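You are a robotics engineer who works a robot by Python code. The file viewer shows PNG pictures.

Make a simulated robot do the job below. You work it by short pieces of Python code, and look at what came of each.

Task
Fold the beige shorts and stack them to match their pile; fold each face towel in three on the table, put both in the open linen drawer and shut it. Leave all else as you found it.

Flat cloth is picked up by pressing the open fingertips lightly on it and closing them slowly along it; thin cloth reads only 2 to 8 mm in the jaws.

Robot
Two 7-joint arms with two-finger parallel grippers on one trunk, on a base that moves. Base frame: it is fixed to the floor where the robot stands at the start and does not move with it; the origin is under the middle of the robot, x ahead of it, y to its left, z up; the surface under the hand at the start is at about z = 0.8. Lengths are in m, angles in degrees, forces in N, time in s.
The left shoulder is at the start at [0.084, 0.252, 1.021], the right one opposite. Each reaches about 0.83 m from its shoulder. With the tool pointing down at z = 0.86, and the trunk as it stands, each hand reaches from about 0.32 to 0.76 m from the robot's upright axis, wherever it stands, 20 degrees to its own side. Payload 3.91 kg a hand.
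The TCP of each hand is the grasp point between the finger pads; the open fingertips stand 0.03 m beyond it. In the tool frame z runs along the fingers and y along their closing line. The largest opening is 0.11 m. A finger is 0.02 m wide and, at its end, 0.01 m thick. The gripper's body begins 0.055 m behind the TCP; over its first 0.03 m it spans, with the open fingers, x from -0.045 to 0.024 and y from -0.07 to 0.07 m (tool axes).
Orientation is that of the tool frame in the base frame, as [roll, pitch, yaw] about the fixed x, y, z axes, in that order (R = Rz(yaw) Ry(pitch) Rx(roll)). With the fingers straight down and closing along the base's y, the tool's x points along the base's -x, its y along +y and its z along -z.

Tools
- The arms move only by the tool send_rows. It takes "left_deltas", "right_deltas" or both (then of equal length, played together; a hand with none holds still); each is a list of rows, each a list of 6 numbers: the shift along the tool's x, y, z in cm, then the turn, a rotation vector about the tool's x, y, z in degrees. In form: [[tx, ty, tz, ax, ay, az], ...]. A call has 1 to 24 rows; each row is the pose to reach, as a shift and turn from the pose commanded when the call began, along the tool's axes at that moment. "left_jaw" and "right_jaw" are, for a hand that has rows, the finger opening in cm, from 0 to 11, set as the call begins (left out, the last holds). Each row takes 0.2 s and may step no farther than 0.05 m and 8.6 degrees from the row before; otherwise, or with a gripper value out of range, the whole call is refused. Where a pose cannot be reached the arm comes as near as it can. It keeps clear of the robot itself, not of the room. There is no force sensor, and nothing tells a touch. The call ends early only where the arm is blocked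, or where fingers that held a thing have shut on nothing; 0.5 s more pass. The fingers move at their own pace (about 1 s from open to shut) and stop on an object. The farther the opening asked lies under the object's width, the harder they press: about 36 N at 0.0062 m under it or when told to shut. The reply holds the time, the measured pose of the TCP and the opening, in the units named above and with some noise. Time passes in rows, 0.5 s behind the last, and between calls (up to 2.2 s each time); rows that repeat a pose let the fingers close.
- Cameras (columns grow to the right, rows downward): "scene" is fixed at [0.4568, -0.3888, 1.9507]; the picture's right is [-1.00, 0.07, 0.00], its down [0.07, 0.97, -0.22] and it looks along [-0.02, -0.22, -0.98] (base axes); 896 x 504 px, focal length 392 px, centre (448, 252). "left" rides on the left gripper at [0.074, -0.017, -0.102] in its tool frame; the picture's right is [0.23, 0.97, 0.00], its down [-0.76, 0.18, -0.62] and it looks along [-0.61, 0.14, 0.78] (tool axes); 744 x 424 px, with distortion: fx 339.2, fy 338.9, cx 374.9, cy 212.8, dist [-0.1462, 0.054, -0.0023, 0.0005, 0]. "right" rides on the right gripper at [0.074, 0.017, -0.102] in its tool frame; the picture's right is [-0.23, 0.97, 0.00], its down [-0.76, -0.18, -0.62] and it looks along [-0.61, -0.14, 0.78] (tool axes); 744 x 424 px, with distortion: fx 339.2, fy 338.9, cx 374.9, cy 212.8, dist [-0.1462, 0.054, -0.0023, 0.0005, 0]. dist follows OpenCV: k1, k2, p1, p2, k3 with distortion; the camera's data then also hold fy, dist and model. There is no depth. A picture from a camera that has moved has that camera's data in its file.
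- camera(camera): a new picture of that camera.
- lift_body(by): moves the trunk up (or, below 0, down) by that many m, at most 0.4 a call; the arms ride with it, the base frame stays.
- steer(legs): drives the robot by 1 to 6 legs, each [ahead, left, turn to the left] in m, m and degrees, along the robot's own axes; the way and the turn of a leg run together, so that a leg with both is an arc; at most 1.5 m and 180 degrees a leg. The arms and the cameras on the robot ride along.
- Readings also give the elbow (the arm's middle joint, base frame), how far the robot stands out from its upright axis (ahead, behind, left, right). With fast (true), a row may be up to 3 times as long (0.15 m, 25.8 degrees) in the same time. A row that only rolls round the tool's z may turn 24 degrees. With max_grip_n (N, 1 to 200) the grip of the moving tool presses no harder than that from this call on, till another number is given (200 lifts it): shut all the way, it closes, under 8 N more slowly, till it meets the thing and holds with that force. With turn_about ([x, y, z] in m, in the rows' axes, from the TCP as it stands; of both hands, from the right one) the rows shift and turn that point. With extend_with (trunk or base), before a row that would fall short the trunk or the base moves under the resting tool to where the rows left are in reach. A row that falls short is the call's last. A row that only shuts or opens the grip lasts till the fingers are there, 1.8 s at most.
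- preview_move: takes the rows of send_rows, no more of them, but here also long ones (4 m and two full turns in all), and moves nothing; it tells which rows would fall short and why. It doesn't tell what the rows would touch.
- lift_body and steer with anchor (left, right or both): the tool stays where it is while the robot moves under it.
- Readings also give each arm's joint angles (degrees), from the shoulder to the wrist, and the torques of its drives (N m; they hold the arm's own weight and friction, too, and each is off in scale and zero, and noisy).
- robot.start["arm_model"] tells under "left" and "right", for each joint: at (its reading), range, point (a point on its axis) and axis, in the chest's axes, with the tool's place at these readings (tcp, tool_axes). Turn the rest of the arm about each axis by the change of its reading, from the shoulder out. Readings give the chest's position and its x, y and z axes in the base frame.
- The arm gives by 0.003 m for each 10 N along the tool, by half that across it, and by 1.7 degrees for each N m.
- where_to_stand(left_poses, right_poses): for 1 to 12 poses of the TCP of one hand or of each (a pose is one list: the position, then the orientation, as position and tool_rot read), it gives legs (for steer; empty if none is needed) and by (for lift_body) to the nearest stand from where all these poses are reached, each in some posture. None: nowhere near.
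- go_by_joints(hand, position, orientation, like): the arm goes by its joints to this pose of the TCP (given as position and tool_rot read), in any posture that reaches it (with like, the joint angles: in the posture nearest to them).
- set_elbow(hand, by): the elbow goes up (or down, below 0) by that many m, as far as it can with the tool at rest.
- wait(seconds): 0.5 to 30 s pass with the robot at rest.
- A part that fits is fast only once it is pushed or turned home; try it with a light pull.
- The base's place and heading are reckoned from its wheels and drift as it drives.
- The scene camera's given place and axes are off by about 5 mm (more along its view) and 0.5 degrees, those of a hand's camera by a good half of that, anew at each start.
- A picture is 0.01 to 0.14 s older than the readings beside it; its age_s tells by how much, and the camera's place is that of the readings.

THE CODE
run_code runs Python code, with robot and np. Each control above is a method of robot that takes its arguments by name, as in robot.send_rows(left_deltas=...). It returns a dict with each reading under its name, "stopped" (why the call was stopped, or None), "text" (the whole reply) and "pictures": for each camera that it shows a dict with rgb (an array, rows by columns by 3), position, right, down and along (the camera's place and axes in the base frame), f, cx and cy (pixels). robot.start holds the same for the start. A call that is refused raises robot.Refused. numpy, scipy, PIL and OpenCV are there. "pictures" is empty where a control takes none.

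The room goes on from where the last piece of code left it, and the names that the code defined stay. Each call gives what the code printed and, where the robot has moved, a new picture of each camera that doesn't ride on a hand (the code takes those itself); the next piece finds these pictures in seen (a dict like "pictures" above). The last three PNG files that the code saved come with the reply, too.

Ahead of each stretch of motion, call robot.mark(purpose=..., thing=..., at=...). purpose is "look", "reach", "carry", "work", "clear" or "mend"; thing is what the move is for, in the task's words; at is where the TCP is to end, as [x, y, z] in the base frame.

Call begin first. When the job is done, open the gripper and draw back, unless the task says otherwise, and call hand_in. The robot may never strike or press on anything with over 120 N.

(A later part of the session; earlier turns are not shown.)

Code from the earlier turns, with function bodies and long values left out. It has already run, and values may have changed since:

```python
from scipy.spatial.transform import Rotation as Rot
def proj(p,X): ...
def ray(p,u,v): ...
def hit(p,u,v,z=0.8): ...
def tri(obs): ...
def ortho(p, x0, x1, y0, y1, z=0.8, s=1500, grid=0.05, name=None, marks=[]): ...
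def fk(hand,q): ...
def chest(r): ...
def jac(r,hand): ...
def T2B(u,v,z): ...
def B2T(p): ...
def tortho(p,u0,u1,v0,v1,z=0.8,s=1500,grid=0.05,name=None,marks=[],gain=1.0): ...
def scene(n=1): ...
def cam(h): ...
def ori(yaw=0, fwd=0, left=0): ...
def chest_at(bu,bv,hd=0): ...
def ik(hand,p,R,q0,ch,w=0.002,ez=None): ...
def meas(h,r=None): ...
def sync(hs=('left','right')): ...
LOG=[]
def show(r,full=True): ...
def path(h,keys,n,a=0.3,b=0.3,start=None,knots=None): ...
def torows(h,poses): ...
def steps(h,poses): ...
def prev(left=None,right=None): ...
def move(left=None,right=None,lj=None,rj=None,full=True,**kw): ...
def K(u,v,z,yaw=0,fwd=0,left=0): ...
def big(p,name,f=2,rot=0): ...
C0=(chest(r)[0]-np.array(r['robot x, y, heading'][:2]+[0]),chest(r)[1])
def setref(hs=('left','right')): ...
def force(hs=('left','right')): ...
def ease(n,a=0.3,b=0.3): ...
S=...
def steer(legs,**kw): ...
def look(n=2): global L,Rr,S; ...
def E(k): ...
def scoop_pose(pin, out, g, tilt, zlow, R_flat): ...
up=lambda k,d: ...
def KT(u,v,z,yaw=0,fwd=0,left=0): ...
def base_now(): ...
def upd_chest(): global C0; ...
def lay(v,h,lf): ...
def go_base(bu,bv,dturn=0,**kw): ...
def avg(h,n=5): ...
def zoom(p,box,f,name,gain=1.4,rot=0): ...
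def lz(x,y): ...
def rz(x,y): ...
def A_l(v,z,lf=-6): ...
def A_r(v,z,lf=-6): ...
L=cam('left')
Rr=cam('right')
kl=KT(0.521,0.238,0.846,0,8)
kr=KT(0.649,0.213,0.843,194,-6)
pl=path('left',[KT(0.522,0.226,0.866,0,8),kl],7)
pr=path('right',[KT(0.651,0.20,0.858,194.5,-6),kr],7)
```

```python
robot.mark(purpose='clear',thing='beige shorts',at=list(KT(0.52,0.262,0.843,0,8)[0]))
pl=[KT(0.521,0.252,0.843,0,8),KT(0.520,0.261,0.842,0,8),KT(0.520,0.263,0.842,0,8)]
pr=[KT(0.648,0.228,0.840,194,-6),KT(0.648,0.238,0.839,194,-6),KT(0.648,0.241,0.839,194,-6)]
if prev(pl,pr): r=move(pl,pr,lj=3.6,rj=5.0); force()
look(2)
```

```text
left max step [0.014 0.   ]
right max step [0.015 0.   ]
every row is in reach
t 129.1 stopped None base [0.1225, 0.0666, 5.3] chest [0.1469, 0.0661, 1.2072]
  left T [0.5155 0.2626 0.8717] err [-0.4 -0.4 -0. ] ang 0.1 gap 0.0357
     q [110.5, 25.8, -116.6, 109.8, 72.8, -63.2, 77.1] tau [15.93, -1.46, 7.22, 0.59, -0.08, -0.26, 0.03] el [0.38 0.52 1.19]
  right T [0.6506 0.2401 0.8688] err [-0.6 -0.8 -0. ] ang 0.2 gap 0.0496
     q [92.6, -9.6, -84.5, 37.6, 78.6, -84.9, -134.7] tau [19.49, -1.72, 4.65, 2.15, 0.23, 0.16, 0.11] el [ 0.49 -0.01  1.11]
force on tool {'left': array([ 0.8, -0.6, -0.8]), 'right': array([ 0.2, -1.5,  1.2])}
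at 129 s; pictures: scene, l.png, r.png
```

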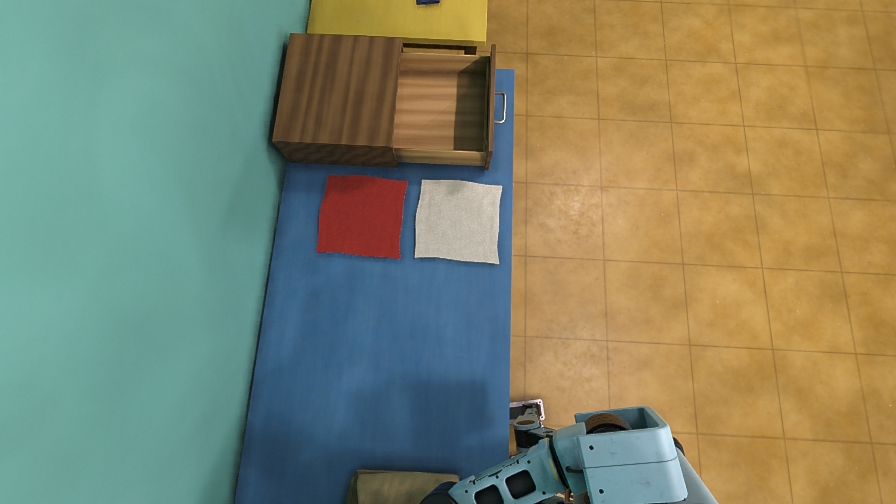

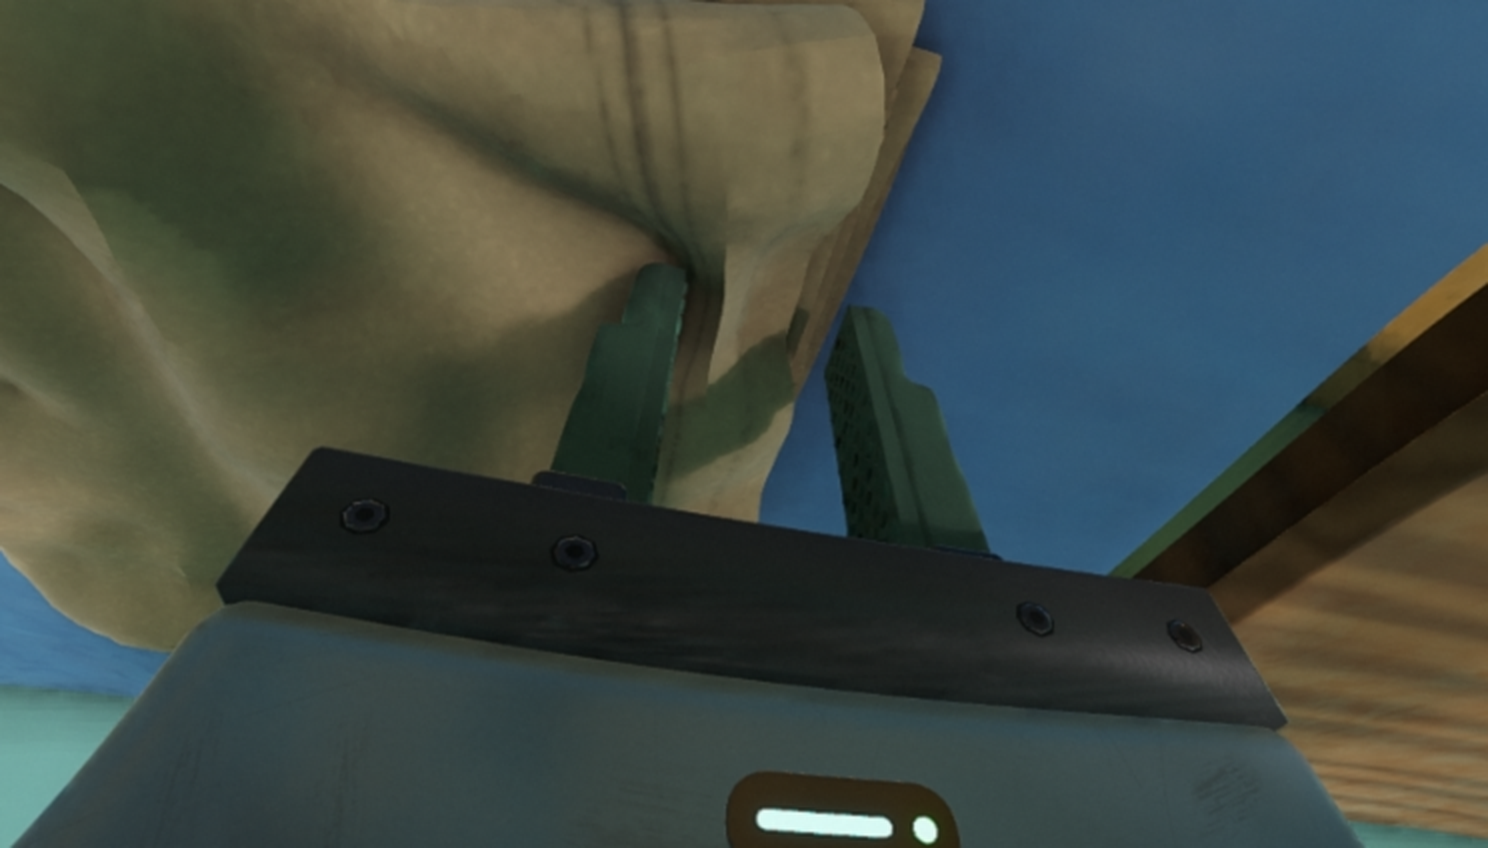

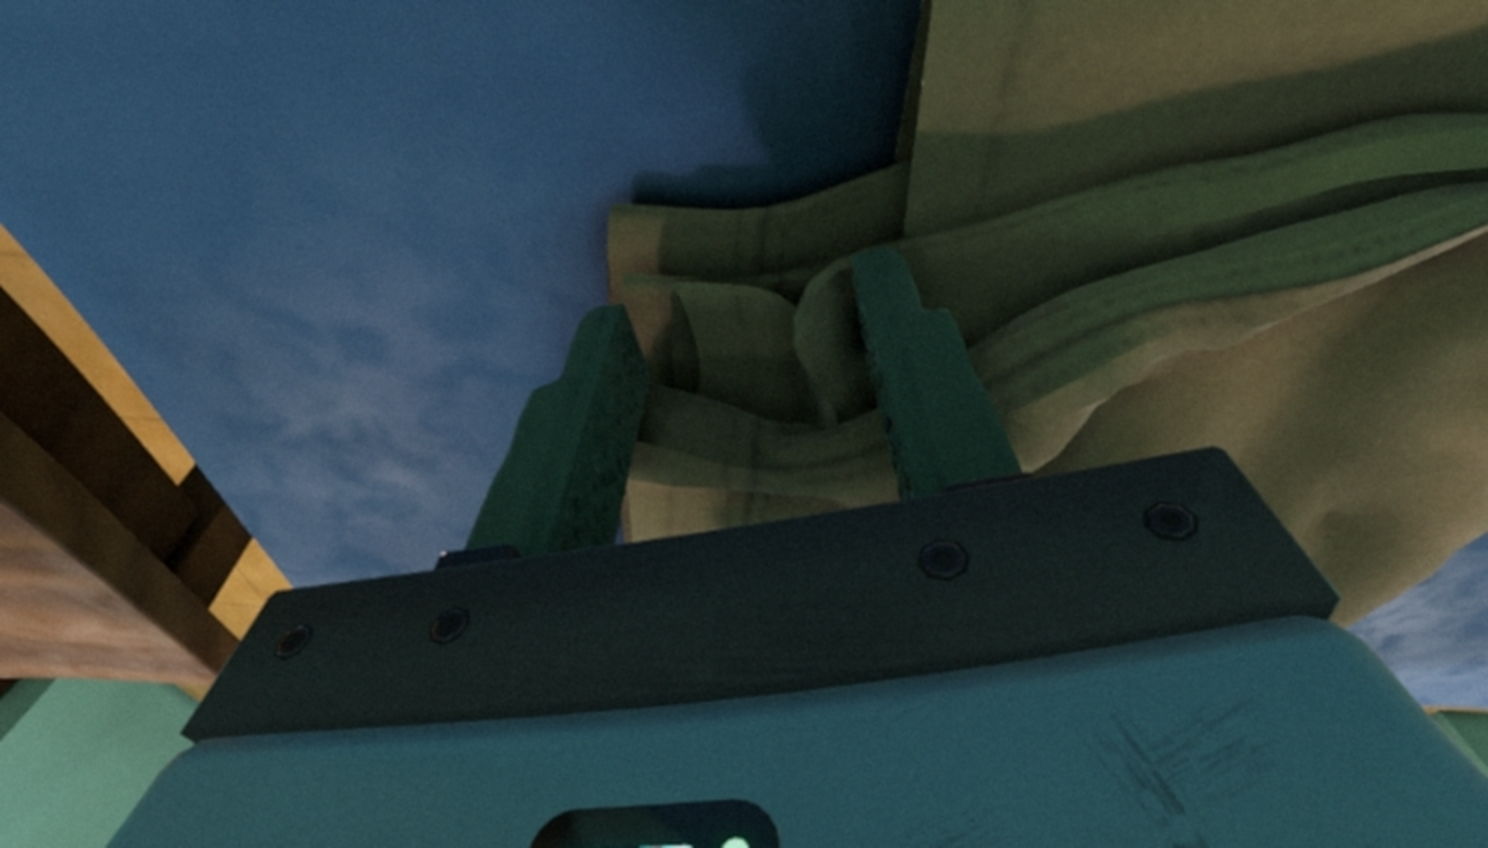

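```python
robot.mark(purpose='clear',thing='beige shorts',at=list(K(0.49,0.21,1.0,0,6)[0]))
pl=path('left',[KT(0.518,0.266,0.875,0,8),KT(0.505,0.24,0.93,0,7),KT(0.49,0.19,0.975,0,6)],9)
pr=path('right',[KT(0.655,0.244,0.868,193,-6),KT(0.675,0.21,0.925,187,-6),KT(0.69,0.14,0.965,180,-6)],9)
if prev(pl,pr): r=move(pl,pr)
look(2)
tortho(L,0.40,0.80,-0.10,0.32,z=0.84,s=2200,grid=0.05,gain=1.5,name='ol.png')
```

```text
left max step [0.027 0.419]
right max step [0.03  2.457]
every row is in reach
t 131.5 stopped None base [0.1225, 0.0666, 5.3] chest [0.1476, 0.0667, 1.206]
  left T [0.4873 0.1896 1.0045] err [ 0.4 -0.5 -0.3] ang 0.2 gap 0.0357
     q [122.8, 18.9, -104.4, 115.7, 90.8, -74.8, 83.6] tau [15.14, -0.36, 7.58, -0.22, -0.11, -0.03, -0.03] el [0.4  0.48 1.27]
  right T [0.6925 0.1393 0.9948] err [-0.7 -0.6 -0. ] ang 0.1 gap 0.0493
     q [102.7, 10.2, -79.6, 60.4, 84.8, -97.5, -118.0] tau [20.47, 0.81, 6.97, 1.35, 0.02, 0.0, 0.16] el [ 0.54 -0.12  1.16]
at 131 s; pictures: scene, l.png, r.png, ol.png
```

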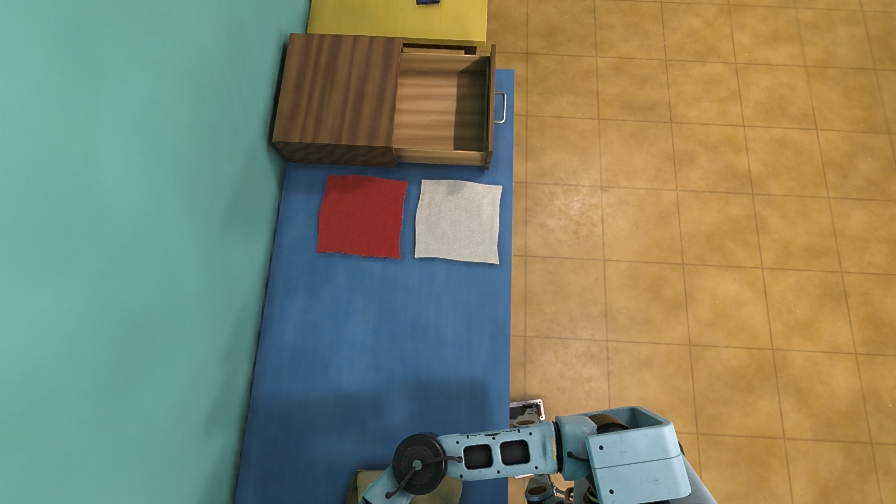

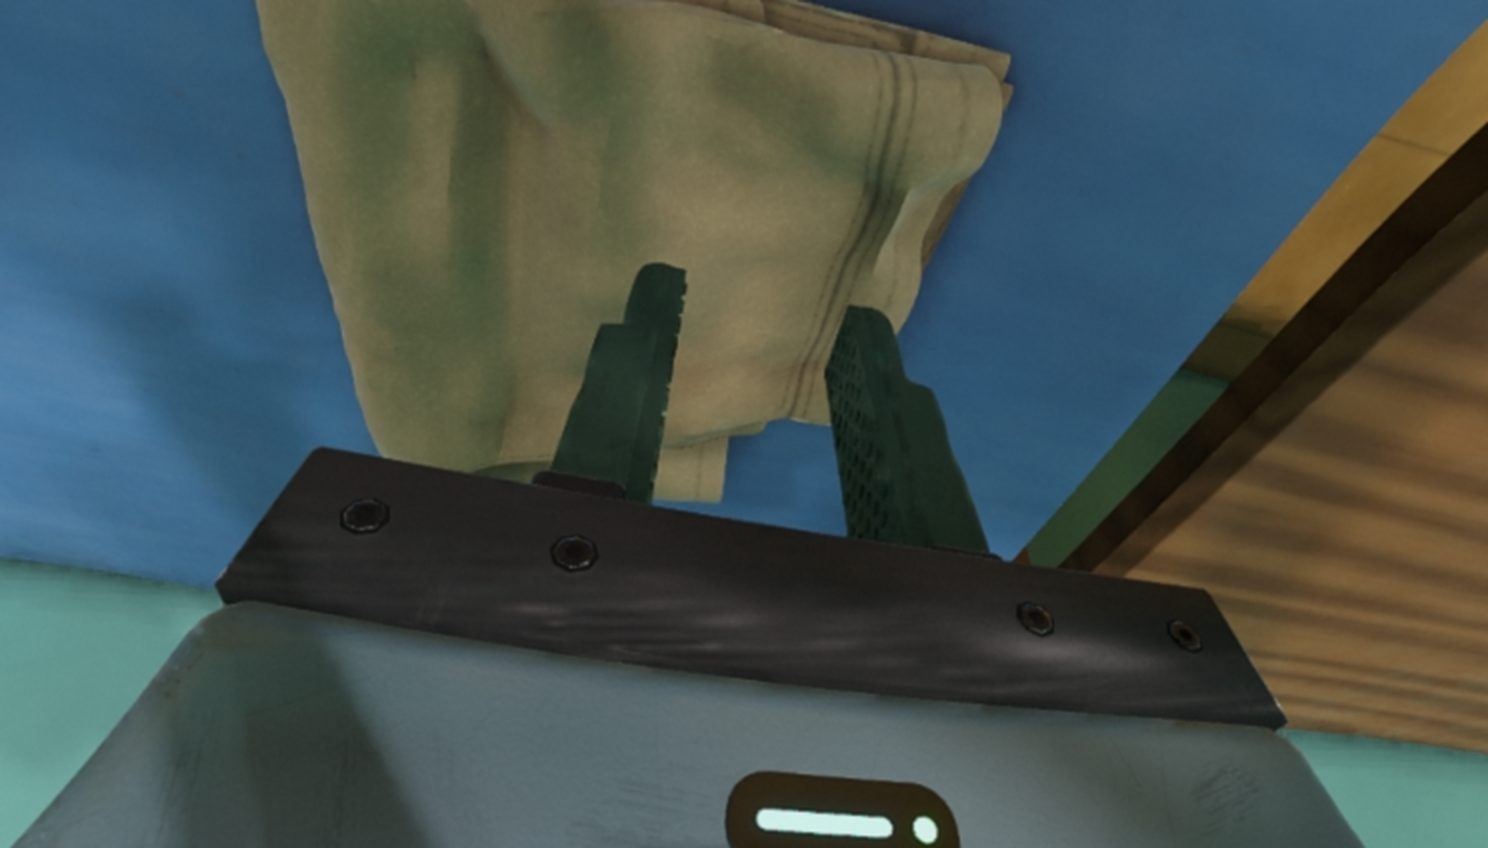

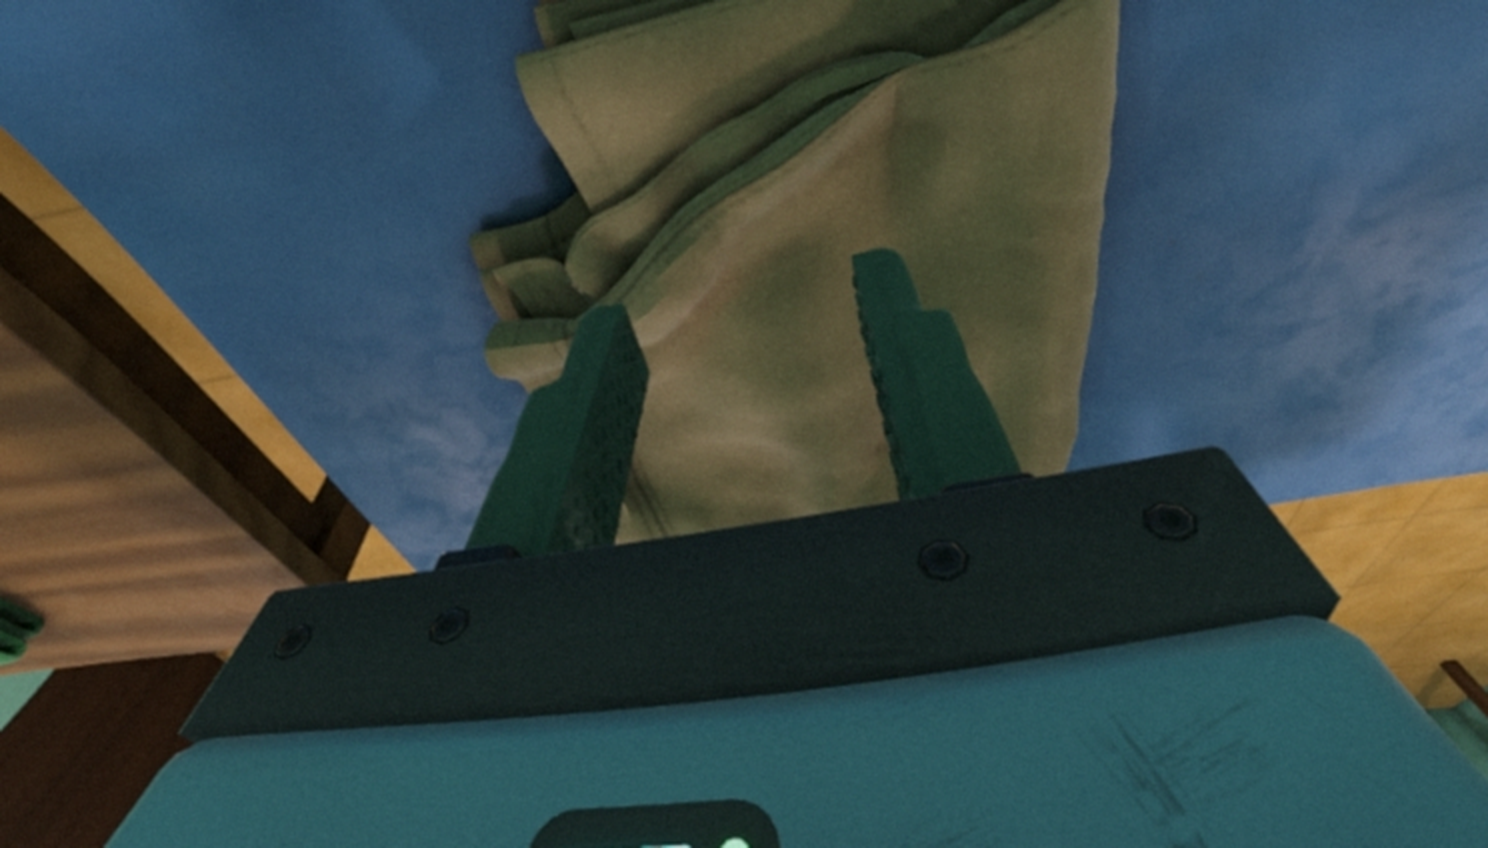

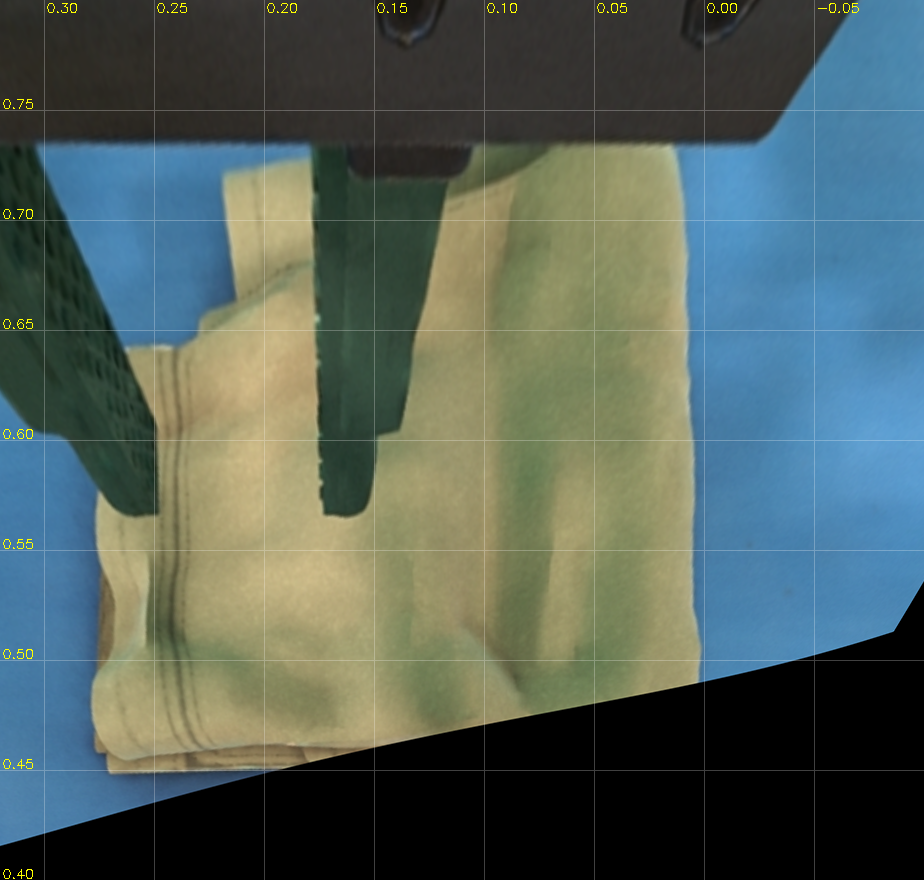

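```python
Rr=avg('right'); L=avg('left')
tortho(Rr,0.45,0.85,-0.06,0.32,z=0.838,s=2400,grid=0.05,gain=1.7,name='or.png')
from PIL import Image
Image.fromarray(np.clip(Rr['rgb'][0:230,200:580]*1.8,0,255).astype(np.uint8)).resize((1520,920),Image.BICUBIC).save('zr.png')
Image.fromarray(np.clip(L['rgb'][0:270,110:530]*1.5,0,255).astype(np.uint8)).resize((1470,945),Image.BICUBIC).save('zl.png')
X,e=tri([(L,722/2,502/2),(Rr,518/2,57/2)]);print('hem corner',B2T(X).round(3),e)
X,e=tri([(L,787/2,418/2),(Rr,575/2,320/2)]);print('waist seam corner',B2T(X).round(3),e)
```

```text
hem corner [0.729 0.217 0.832] [array([-3.8, -2. ]), array([-7.2,  1.9])]
waist seam corner [0.628 0.232 0.853] [array([-4.4, -2.4]), array([-5.6,  1.8])]
at 131 s; pictures: or.png, zr.png, zl.png
```

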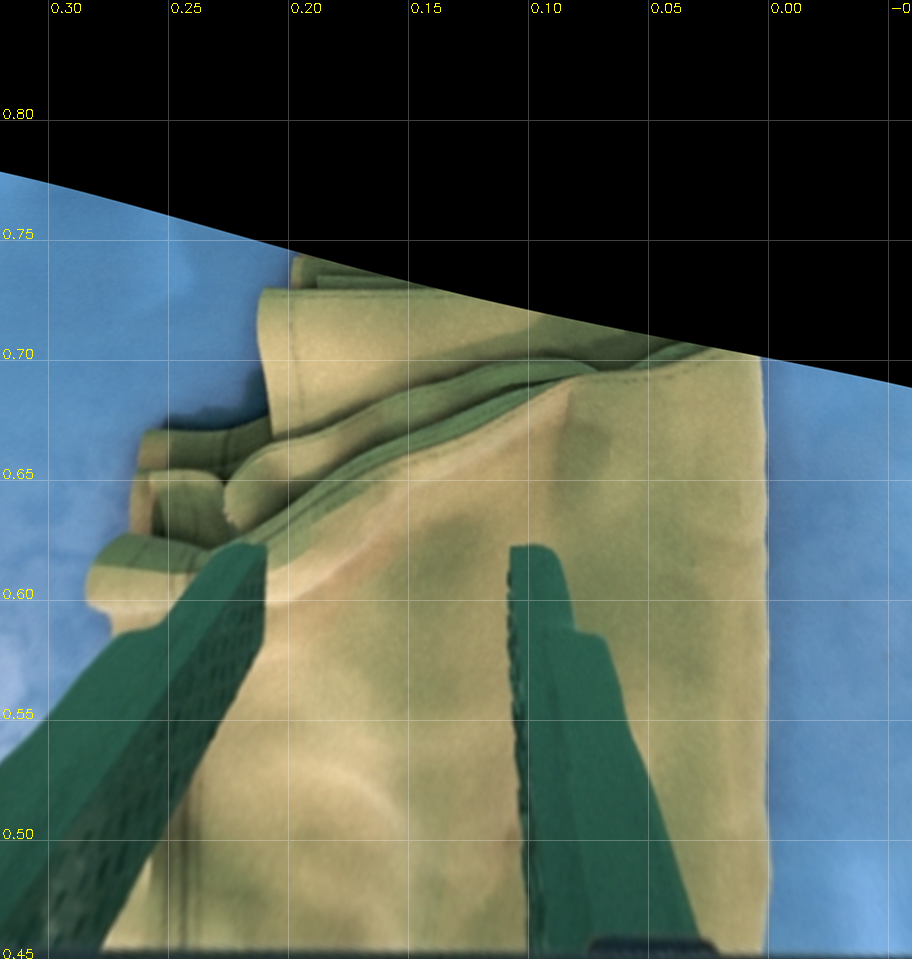

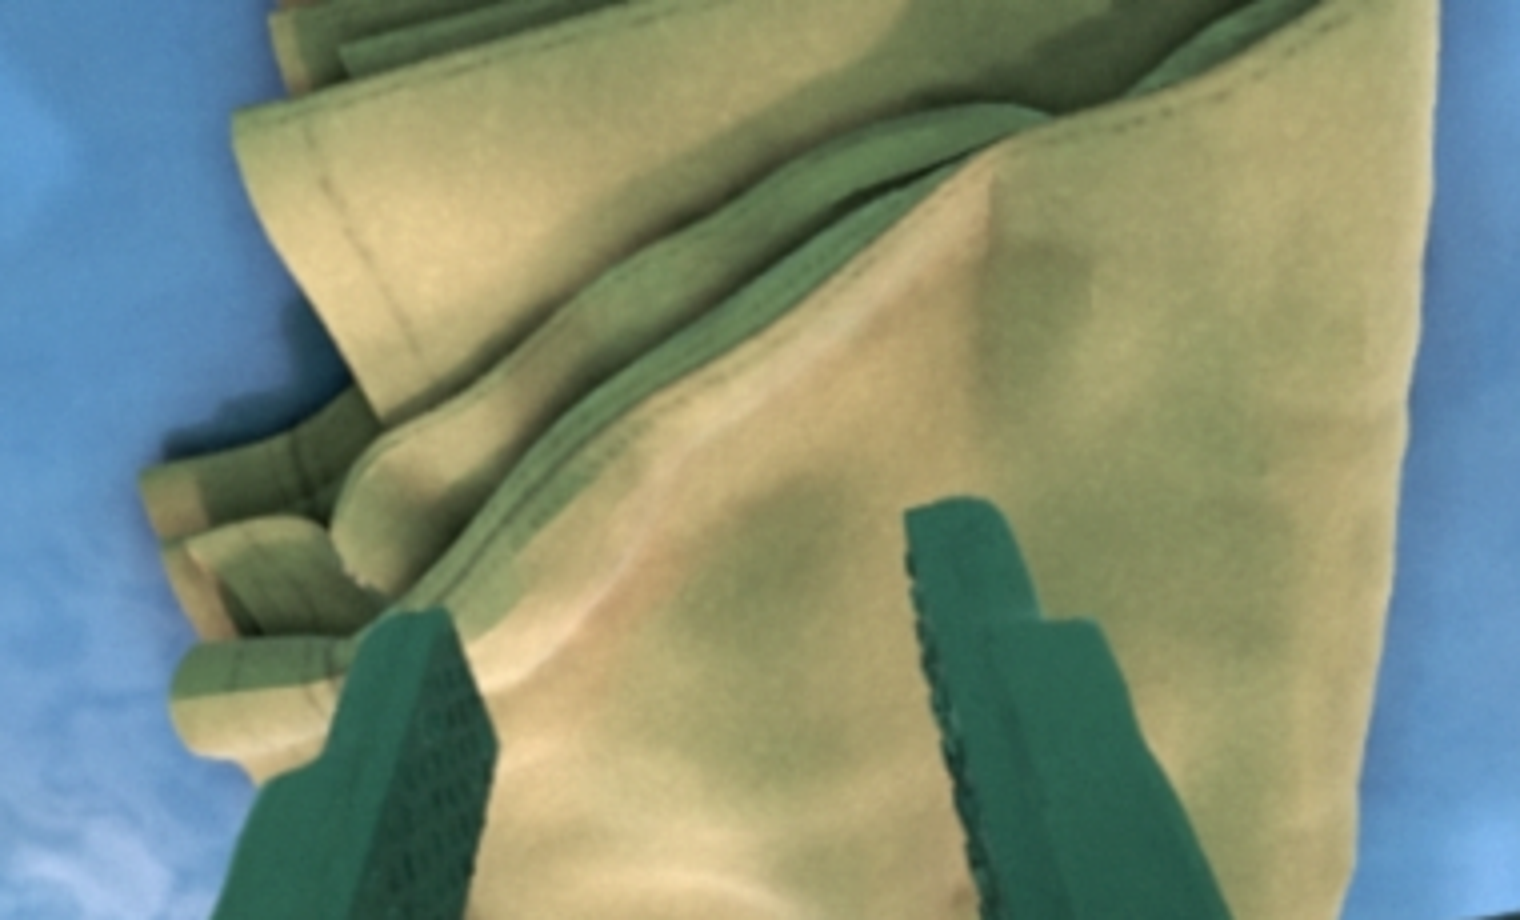

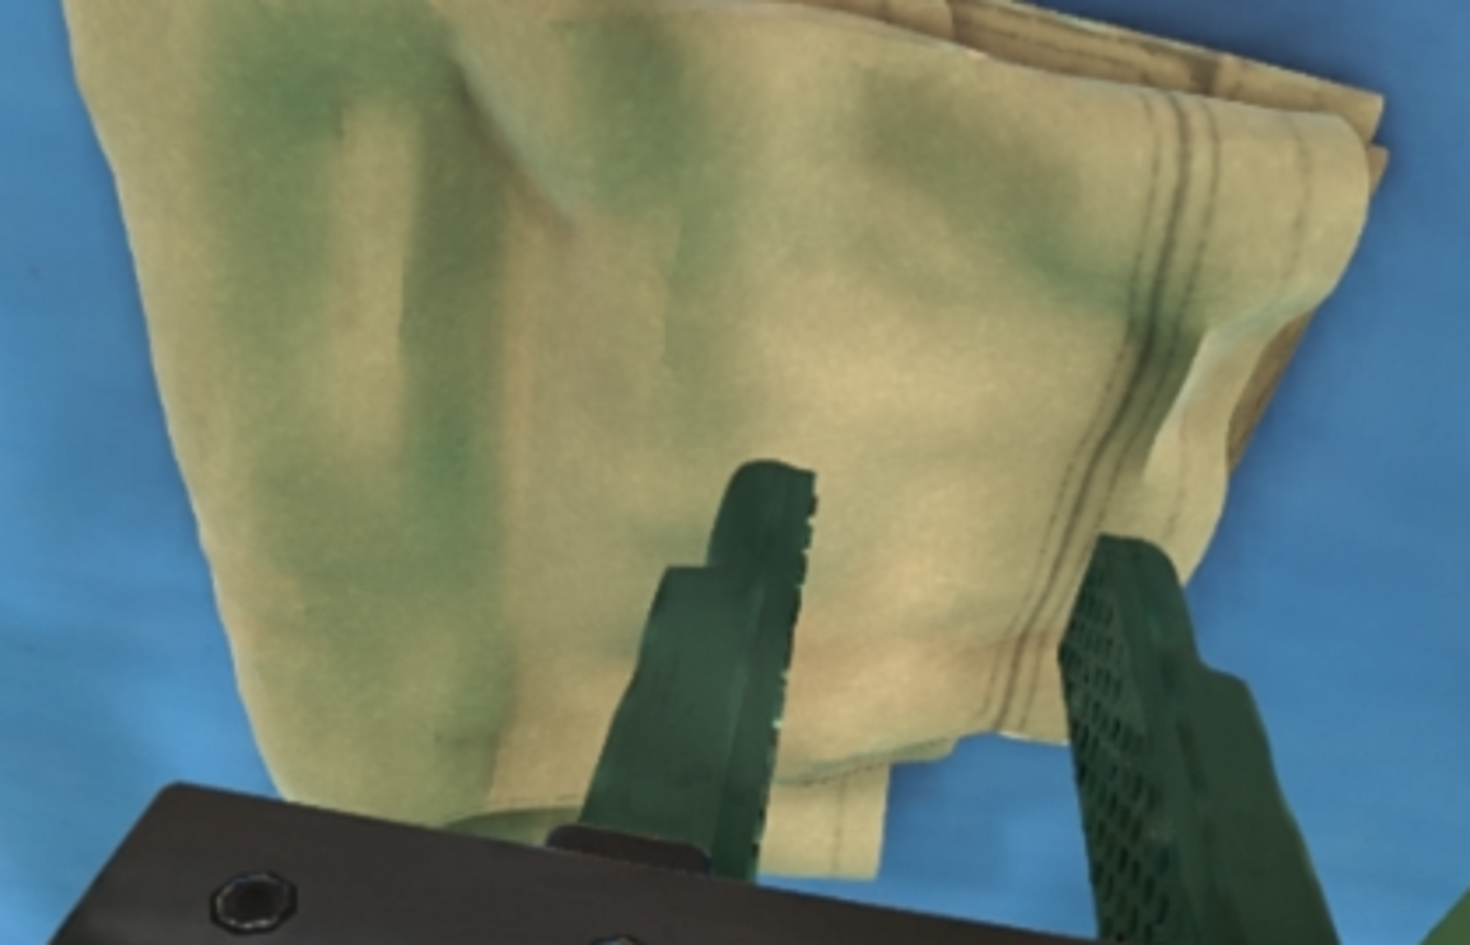

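```python
S=scene(8)
zoom(S,(255,20,535,190),6,'zd.png',gain=1.3)
zoom(S,(300,160,520,280),7,'zt.png',gain=1.1)
print(B2T(S['position']))
```

```text
[ 0.5019 -0.3285  1.9507]
at 131 s; pictures: zd.png, zt.png
```

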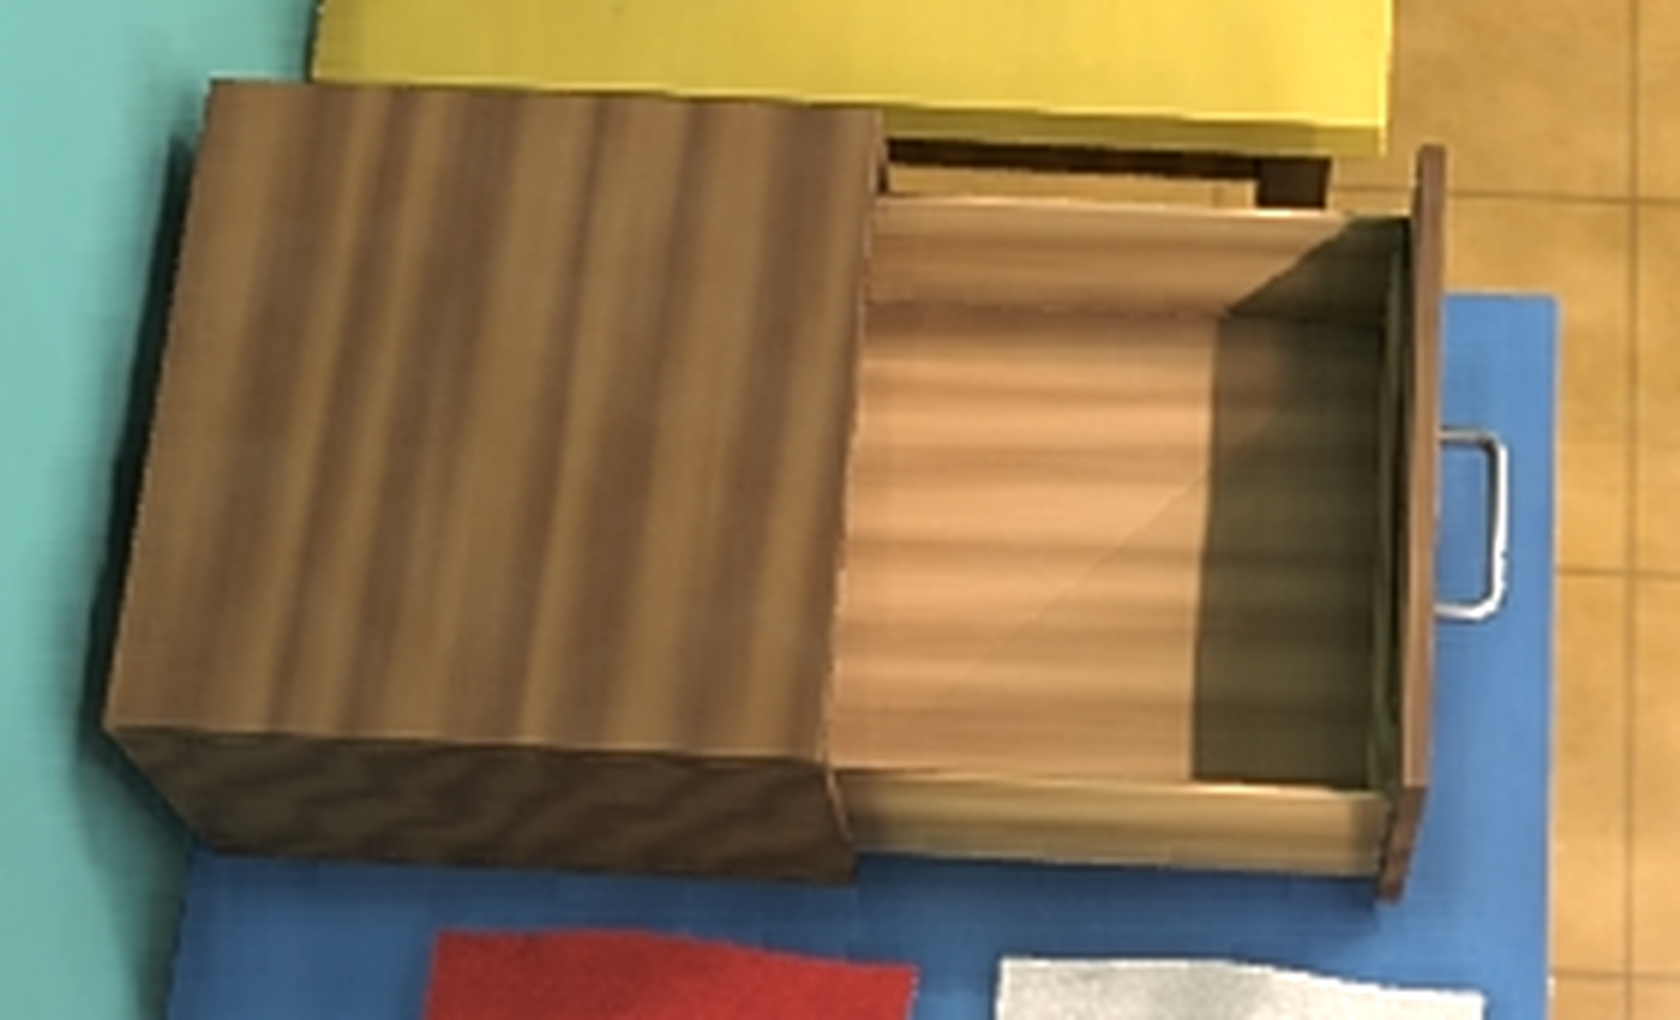

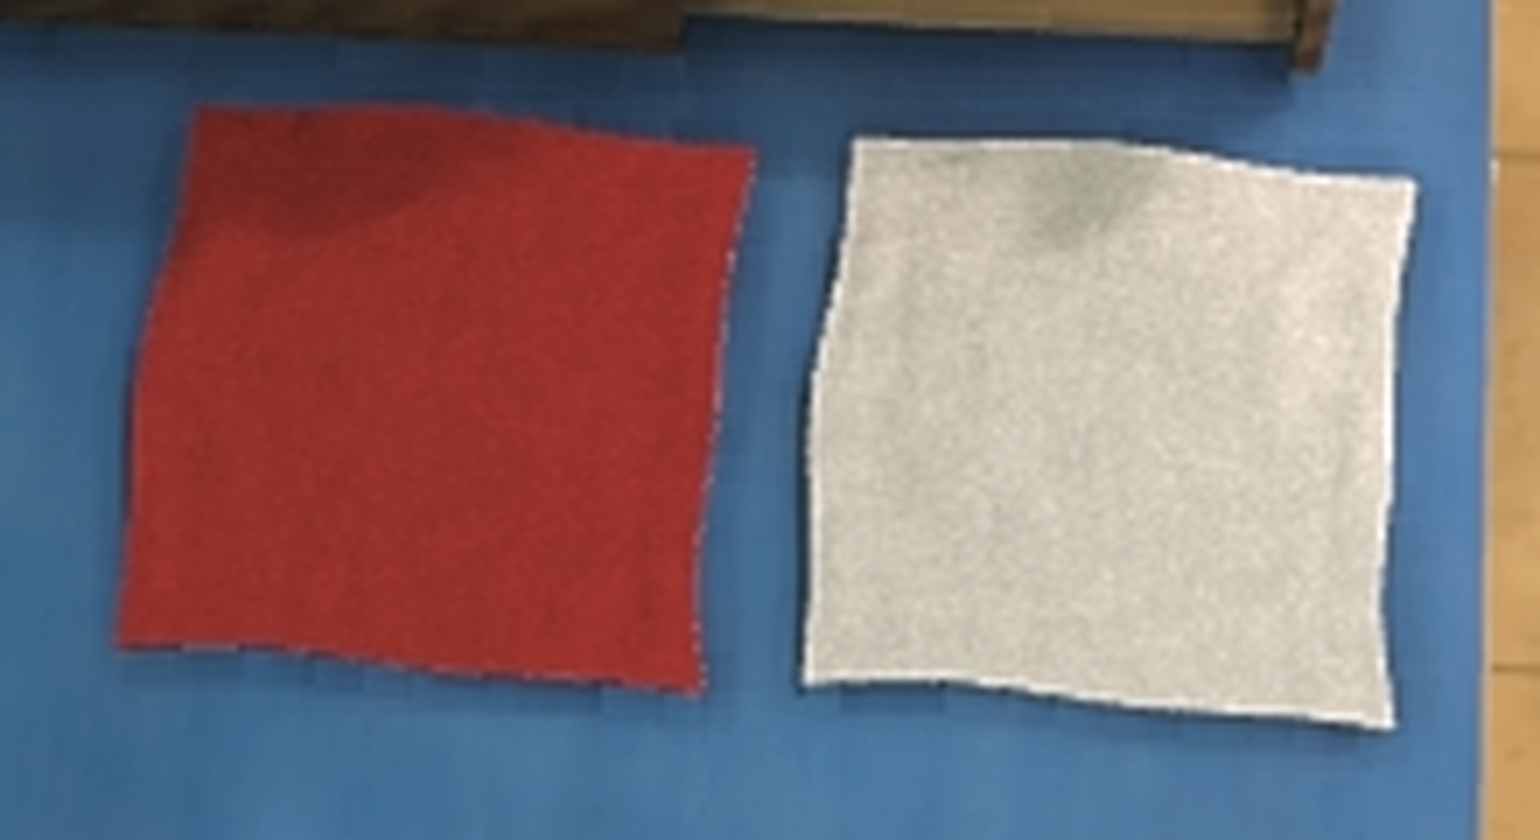

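```python
def zp(x,y): return (255+(x+0.5)/6-0.5,20+(y+0.5)/6-0.5)
def at_z(p,px,z): return B2T(hit(p,px[0],px[1],z))
def at_v(p,px,v):
    d=B2T(ray(p,*px)); o=B2T(p['position']); return o+d*(v-o[1])/d[1]
def at_u(p,px,u):
    d=B2T(ray(p,*px)); o=B2T(p['position']); return o+d*(u-o[0])/d[0]
b1=at_z(S,zp(856,885),0.801); b2=at_z(S,zp(203,850),0.801); print('cab bottom',b1.round(3),b2.round(3))
t1=at_v(S,zp(826,763),b1[1]); t2=at_v(S,zp(105,724),b2[1]); print('cab top',t1.round(3),t2.round(3))
zt=(t1[2]+t2[2])/2
print('cab top far',at_z(S,zp(880,113),zt).round(3),at_z(S,zp(212,80),zt).round(3))
# front panel
for nm,px in [('panel top near outer',(1425,787)),('panel top near inner',(1403,786)),('panel top far outer',(1445,147)),('panel top far inner',(1422,147))]:
    print(nm,at_z(S,zp(*px),zt-0.003).round(3))
print('panel bottom near',at_v(S,zp(1400,902),b1[1]).round(3),at_v(S,zp(1378,900),b1[1]).round(3))
for vv in (b1[1]-0.014,b1[1]-0.018,b1[1]-0.022):
    print('side outer v',round(vv,3),'bottom',at_v(S,zp(1100,866),vv).round(3),'top outer',at_v(S,zp(1100,784),vv).round(3))
for z in (0.93,0.94,0.95): print('z',z,'near top',at_z(S,zp(1100,778),z).round(3),'far top',at_z(S,zp(1100,206),z).round(3), 'inner front',at_z(S,zp(1385,790),z).round(3))
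for z in (0.82,0.825,0.83): print('floor',z,at_z(S,zp(1100,311),z).round(3),at_z(S,zp(1380,322),z).round(3))
for z in (0.87,0.885,0.90): print('handle',z,at_z(S,zp(1500,437),z).round(3),at_z(S,zp(1490,612),z).round(3))
def tp(x,y): return (300+(x+0.5)/7-0.5,160+(y+0.5)/7-0.5)
for nm,pts in [('red',[(196,105),(757,149),(705,692),(116,647)]),('white',[(854,138),(1417,181),(1393,729),(803,686)])]:
    print(nm,[at_z(S,tp(*p),0.804).round(3)[:2] for p in pts])
```

```text
cab bottom [ 0.69  -0.861  0.801] [ 1.037 -0.863  0.801]
cab top [ 0.688 -0.861  0.934] [ 1.031 -0.863  0.934]
cab top far [ 0.69  -1.222  0.934] [ 1.031 -1.224  0.934]
panel top near outer [ 0.404 -0.864  0.931]
panel top near inner [ 0.414 -0.864  0.931]
panel top far outer [ 0.403 -1.219  0.931]
panel top far inner [ 0.415 -1.218  0.931]
panel bottom near [ 0.404 -0.861  0.812] [ 0.415 -0.861  0.813]
side outer v -0.875 bottom [ 0.562 -0.875  0.808] top outer [ 0.559 -0.875  0.899]
side outer v -0.879 bottom [ 0.562 -0.879  0.8  ] top outer [ 0.56  -0.879  0.891]
side outer v -0.883 bottom [ 0.562 -0.883  0.792] top outer [ 0.56  -0.883  0.883]
z 0.93 near top [ 0.558 -0.862  0.93 ] far top [ 0.576 -1.176  0.93 ] inner front [ 0.423 -0.863  0.93 ]
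z 0.94 near top [ 0.557 -0.856  0.94 ] far top [ 0.575 -1.168  0.94 ] inner front [ 0.424 -0.857  0.94 ]
z 0.95 near top [ 0.557 -0.851  0.95 ] far top [ 0.574 -1.16   0.95 ] inner front [ 0.424 -0.852  0.95 ]
floor 0.82 [ 0.58 -1.2   0.82] [ 0.425 -1.201  0.82 ]
floor 0.825 [ 0.58  -1.196  0.825] [ 0.426 -1.197  0.825]
floor 0.83 [ 0.579 -1.193  0.83 ] [ 0.426 -1.194  0.83 ]
handle 0.87 [ 0.364 -1.097  0.87 ] [ 0.368 -0.996  0.87 ]
handle 0.885 [ 0.366 -1.087  0.885] [ 0.369 -0.987  0.885]
handle 0.9 [ 0.368 -1.076  0.9  ] [ 0.371 -0.977  0.9  ]
red [array([ 0.906, -0.823]), array([ 0.653, -0.815]), array([ 0.657, -0.566]), array([ 0.91 , -0.572])]
white [array([ 0.61 , -0.822]), array([ 0.358, -0.815]), array([ 0.363, -0.565]), array([ 0.615, -0.57 ])]
at 131 s; pictures: none, as the robot has not moved
```

```python
upd_chest(); print(C0[0].round(3),C0[1].round(3))
seen_ch={}
for l in LOG:
    x,y,h=l['robot x, y, heading']; Rz=Rot.from_euler('z',-h,degrees=True).as_matrix()
    c=Rz@(np.array(l['chest position'])-[x,y,0]); ax=np.array(l['chest axes'])
    seen_ch[round(c[2],2)]=(c.round(3),round(np.degrees(np.arcsin(-ax[0][2])),1))
print(seen_ch)
def chest_h(bu,bv,z,hd=-7.2):
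    zs=sorted(seen_ch); cx=np.interp(z,[seen_ch[k][0][2] for k in zs],[seen_ch[k][0][0] for k in zs]); pt=np.interp(z,[seen_ch[k][0][2] for k in zs],[seen_ch[k][1] for k in zs])
    Rz=Rot.from_euler('z',hd,degrees=True).as_matrix()
    return T2B(bu,bv,0)+Rz@np.array([cx,0,z]),Rz@Rot.from_euler('y',pt,degrees=True).as_matrix()
def tryseq(hand,keys,ch,q0,pr=True):
    q=np.array(q0,float); out=[]
    for k in keys:
        q,e,el=ik(hand,k[0],k[1],q,ch); out.append((q,e,el))
        if pr: print('  ',hand[0],B2T(k[0]).round(2),q.round(0),'err %.2f'%e,B2T(el).round(2))
    return out
def foldkeys(u0,u1,v,yaw,lean=25):
    return [KT(u0+0.01,v,0.80,yaw,8),KT(u0+0.08,v,0.89,yaw,-8),KT(u0+0.16,v,0.82,yaw,-lean),KT(u1-0.01,v,0.80,yaw,-8),KT(u1-0.08,v,0.89,yaw,8),KT(u1-0.16,v,0.82,yaw,lean)]
qL=[107,10,-105,100,76,-68,170];qR=[100,20,-90,90,80,-80,150]
for bu,(u0,u1) in [(-0.02,(0.36,0.612)),(0.24,(0.655,0.908))]:
    ch=chest_h(bu,-0.69,1.11); print('base',bu)
    tryseq('left',foldkeys(u0,u1,-0.595,-90),ch,qL)
    tryseq('right',foldkeys(u0,u1,-0.79,-90),ch,qR)
    tryseq('right',foldkeys(u0,u1,-0.79,90),ch,[100,20,-90,90,80,-80,0])
```

```text
[ 0.025 -0.002  1.206] [[ 0.942  0.002  0.336]
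 [-0.002  1.    -0.001]
 [-0.336 -0.     0.942]]
{np.float64(1.03): (array([ 0.067, -0.001,  1.033]), np.float64(34.6)), np.float64(1.11): (array([0.054, 0.001, 1.107]), np.float64(30.0)), np.float64(1.21): (array([ 0.025, -0.002,  1.206]), np.float64(19.6))}
base -0.02
   l [ 0.37 -0.6   0.83] [ 135.   24. -123.  127.   77.  -62.   15.] err 0.00 [ 0.36 -0.33  1.17]
   l [ 0.44 -0.6   0.92] [ 135.   26. -108.  102.  109.  -79.  -19.] err 0.00 [ 0.35 -0.32  1.17]
   l [ 0.53 -0.6   0.85] [ 119.   11. -106.   58.  116.  -94.  -46.] err 0.00 [ 0.38 -0.4   1.09]
   l [ 0.61 -0.6   0.83] [ 119.    7. -109.   48.  108.  -82.  -51.] err 0.00 [ 0.38 -0.43  1.09]
   l [ 0.53 -0.6   0.92] [ 133.   24. -107.   95.   94.  -75.  -21.] err 0.00 [ 0.36 -0.33  1.17]
   l [ 0.44 -0.6   0.85] [ 125.   29. -111.  124.   58.  -76.   12.] err 0.00 [ 0.36 -0.3   1.12]
   r [ 0.37 -0.79  0.83] [  79.   28.  -64.  128.   54. -113.  172.] err 0.00 [ 0.29 -1.07  0.91]
   r [ 0.44 -0.79  0.92] [  98.   24.  -61.  103.   82. -115.  164.] err 0.00 [ 0.35 -1.05  1.  ]
   r [ 0.53 -0.79  0.85] [ 100.   11.  -66.   58.   81. -114.  137.] err 0.00 [ 0.37 -0.98  1.  ]
   r [ 0.61 -0.79  0.83] [103.   8. -70.  49.  71. -99. 129.] err 0.00 [ 0.37 -0.96  1.02]
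   r [ 0.53 -0.79  0.92] [ 102.   23.  -65.   95.   67. -105.  154.] err 0.00 [ 0.36 -1.05  1.02]
   r [ 0.44 -0.79  0.85] [  90.   31.  -74.  124.   43. -101.  171.] err 0.00 [ 0.31 -1.09  0.96]
   r [ 0.37 -0.79  0.83] [107.  33. -94. 128.  67. -89.   5.] err 0.00 [ 0.34 -1.1   1.03]
   r [ 0.44 -0.79  0.92] [114.  28. -81. 103.  94. -99. -15.] err 0.00 [ 0.36 -1.07  1.07]
   r [ 0.53 -0.79  0.85] [ 108.   13.  -83.   58.   97. -105.  -43.] err 0.00 [ 0.38 -0.99  1.04]
   r [ 0.61 -0.79  0.83] [110.   9. -86.  49.  87. -92. -50.] err 0.00 [ 0.38 -0.96  1.05]
   r [ 0.53 -0.79  0.92] [115.  26. -83.  95.  79. -93. -22.] err 0.00 [ 0.36 -1.06  1.08]
   r [ 0.44 -0.79  0.85] [105.  33. -90. 124.  50. -91.   1.] err 0.00 [ 0.34 -1.1   1.02]
base 0.24
   l [ 0.66 -0.6   0.83] [ 132.   26. -119.  121.   79.  -65.    7.] err 0.00 [ 0.62 -0.32  1.15]
   l [ 0.74 -0.6   0.92] [ 132.   24. -105.   94.  108.  -83.  -24.] err 0.00 [ 0.62 -0.33  1.16]
   l [ 0.83 -0.6   0.85] [ 117.    4. -104.   39.  114.  -99.  -55.] err 0.00 [ 0.64 -0.45  1.08]
   l [ 0.9  -0.6   0.83] [ 114.   -8. -108.   13.  108.  -88.  -70.] err 0.02 [ 0.63 -0.51  1.06]
   l [ 0.82 -0.6   0.92] [ 131.   22. -105.   85.   94.  -76.  -27.] err 0.00 [ 0.63 -0.34  1.16]
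   l [ 0.74 -0.6   0.85] [ 123.   29. -109.  117.   59.  -74.    6.] err 0.00 [ 0.62 -0.3   1.11]
   r [ 0.66 -0.79  0.83] [  89.   30.  -72.  121.   60. -103.  172.] err 0.00 [ 0.57 -1.09  0.96]
   r [ 0.74 -0.79  0.92] [ 101.   22.  -62.   94.   81. -114.  158.] err 0.00 [ 0.62 -1.04  1.01]
   r [ 0.83 -0.79  0.85] [ 105.    4.  -68.   40.   79. -112.  126.] err 0.00 [ 0.64 -0.94  1.02]
   r [ 0.9  -0.79  0.83] [110.  -6. -72.  17.  72. -93. 112.] err 0.01 [ 0.63 -0.88  1.05]
   r [ 0.82 -0.79  0.92] [ 105.   21.  -67.   86.   67. -102.  148.] err 0.00 [ 0.62 -1.03  1.03]
   r [ 0.74 -0.79  0.85] [ 92.  30. -74. 117.  44. -97. 167.] err 0.00 [ 0.58 -1.09  0.97]
   r [ 0.66 -0.79  0.83] [108.  33. -93. 121.  69. -87.  -0.] err 0.00 [ 0.6  -1.1   1.04]
   r [ 0.74 -0.79  0.92] [115.  26. -82.  94.  93. -99. -21.] err 0.00 [ 0.62 -1.06  1.08]
   r [ 0.83 -0.79  0.85] [ 110.    5.  -84.   40.   95. -106.  -53.] err 0.00 [ 0.64 -0.94  1.05]
   r [ 0.9  -0.79  0.83] [112.  -5. -88.  17.  88. -91. -67.] err 0.01 [ 0.64 -0.88  1.06]
   r [ 0.82 -0.79  0.92] [117.  23. -84.  86.  80. -91. -28.] err 0.00 [ 0.63 -1.05  1.09]
   r [ 0.74 -0.79  0.85] [106.  32. -90. 117.  52. -87.  -4.] err 0.00 [ 0.6  -1.09  1.03]
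at 131 s; pictures: none, as the robot has not moved
```

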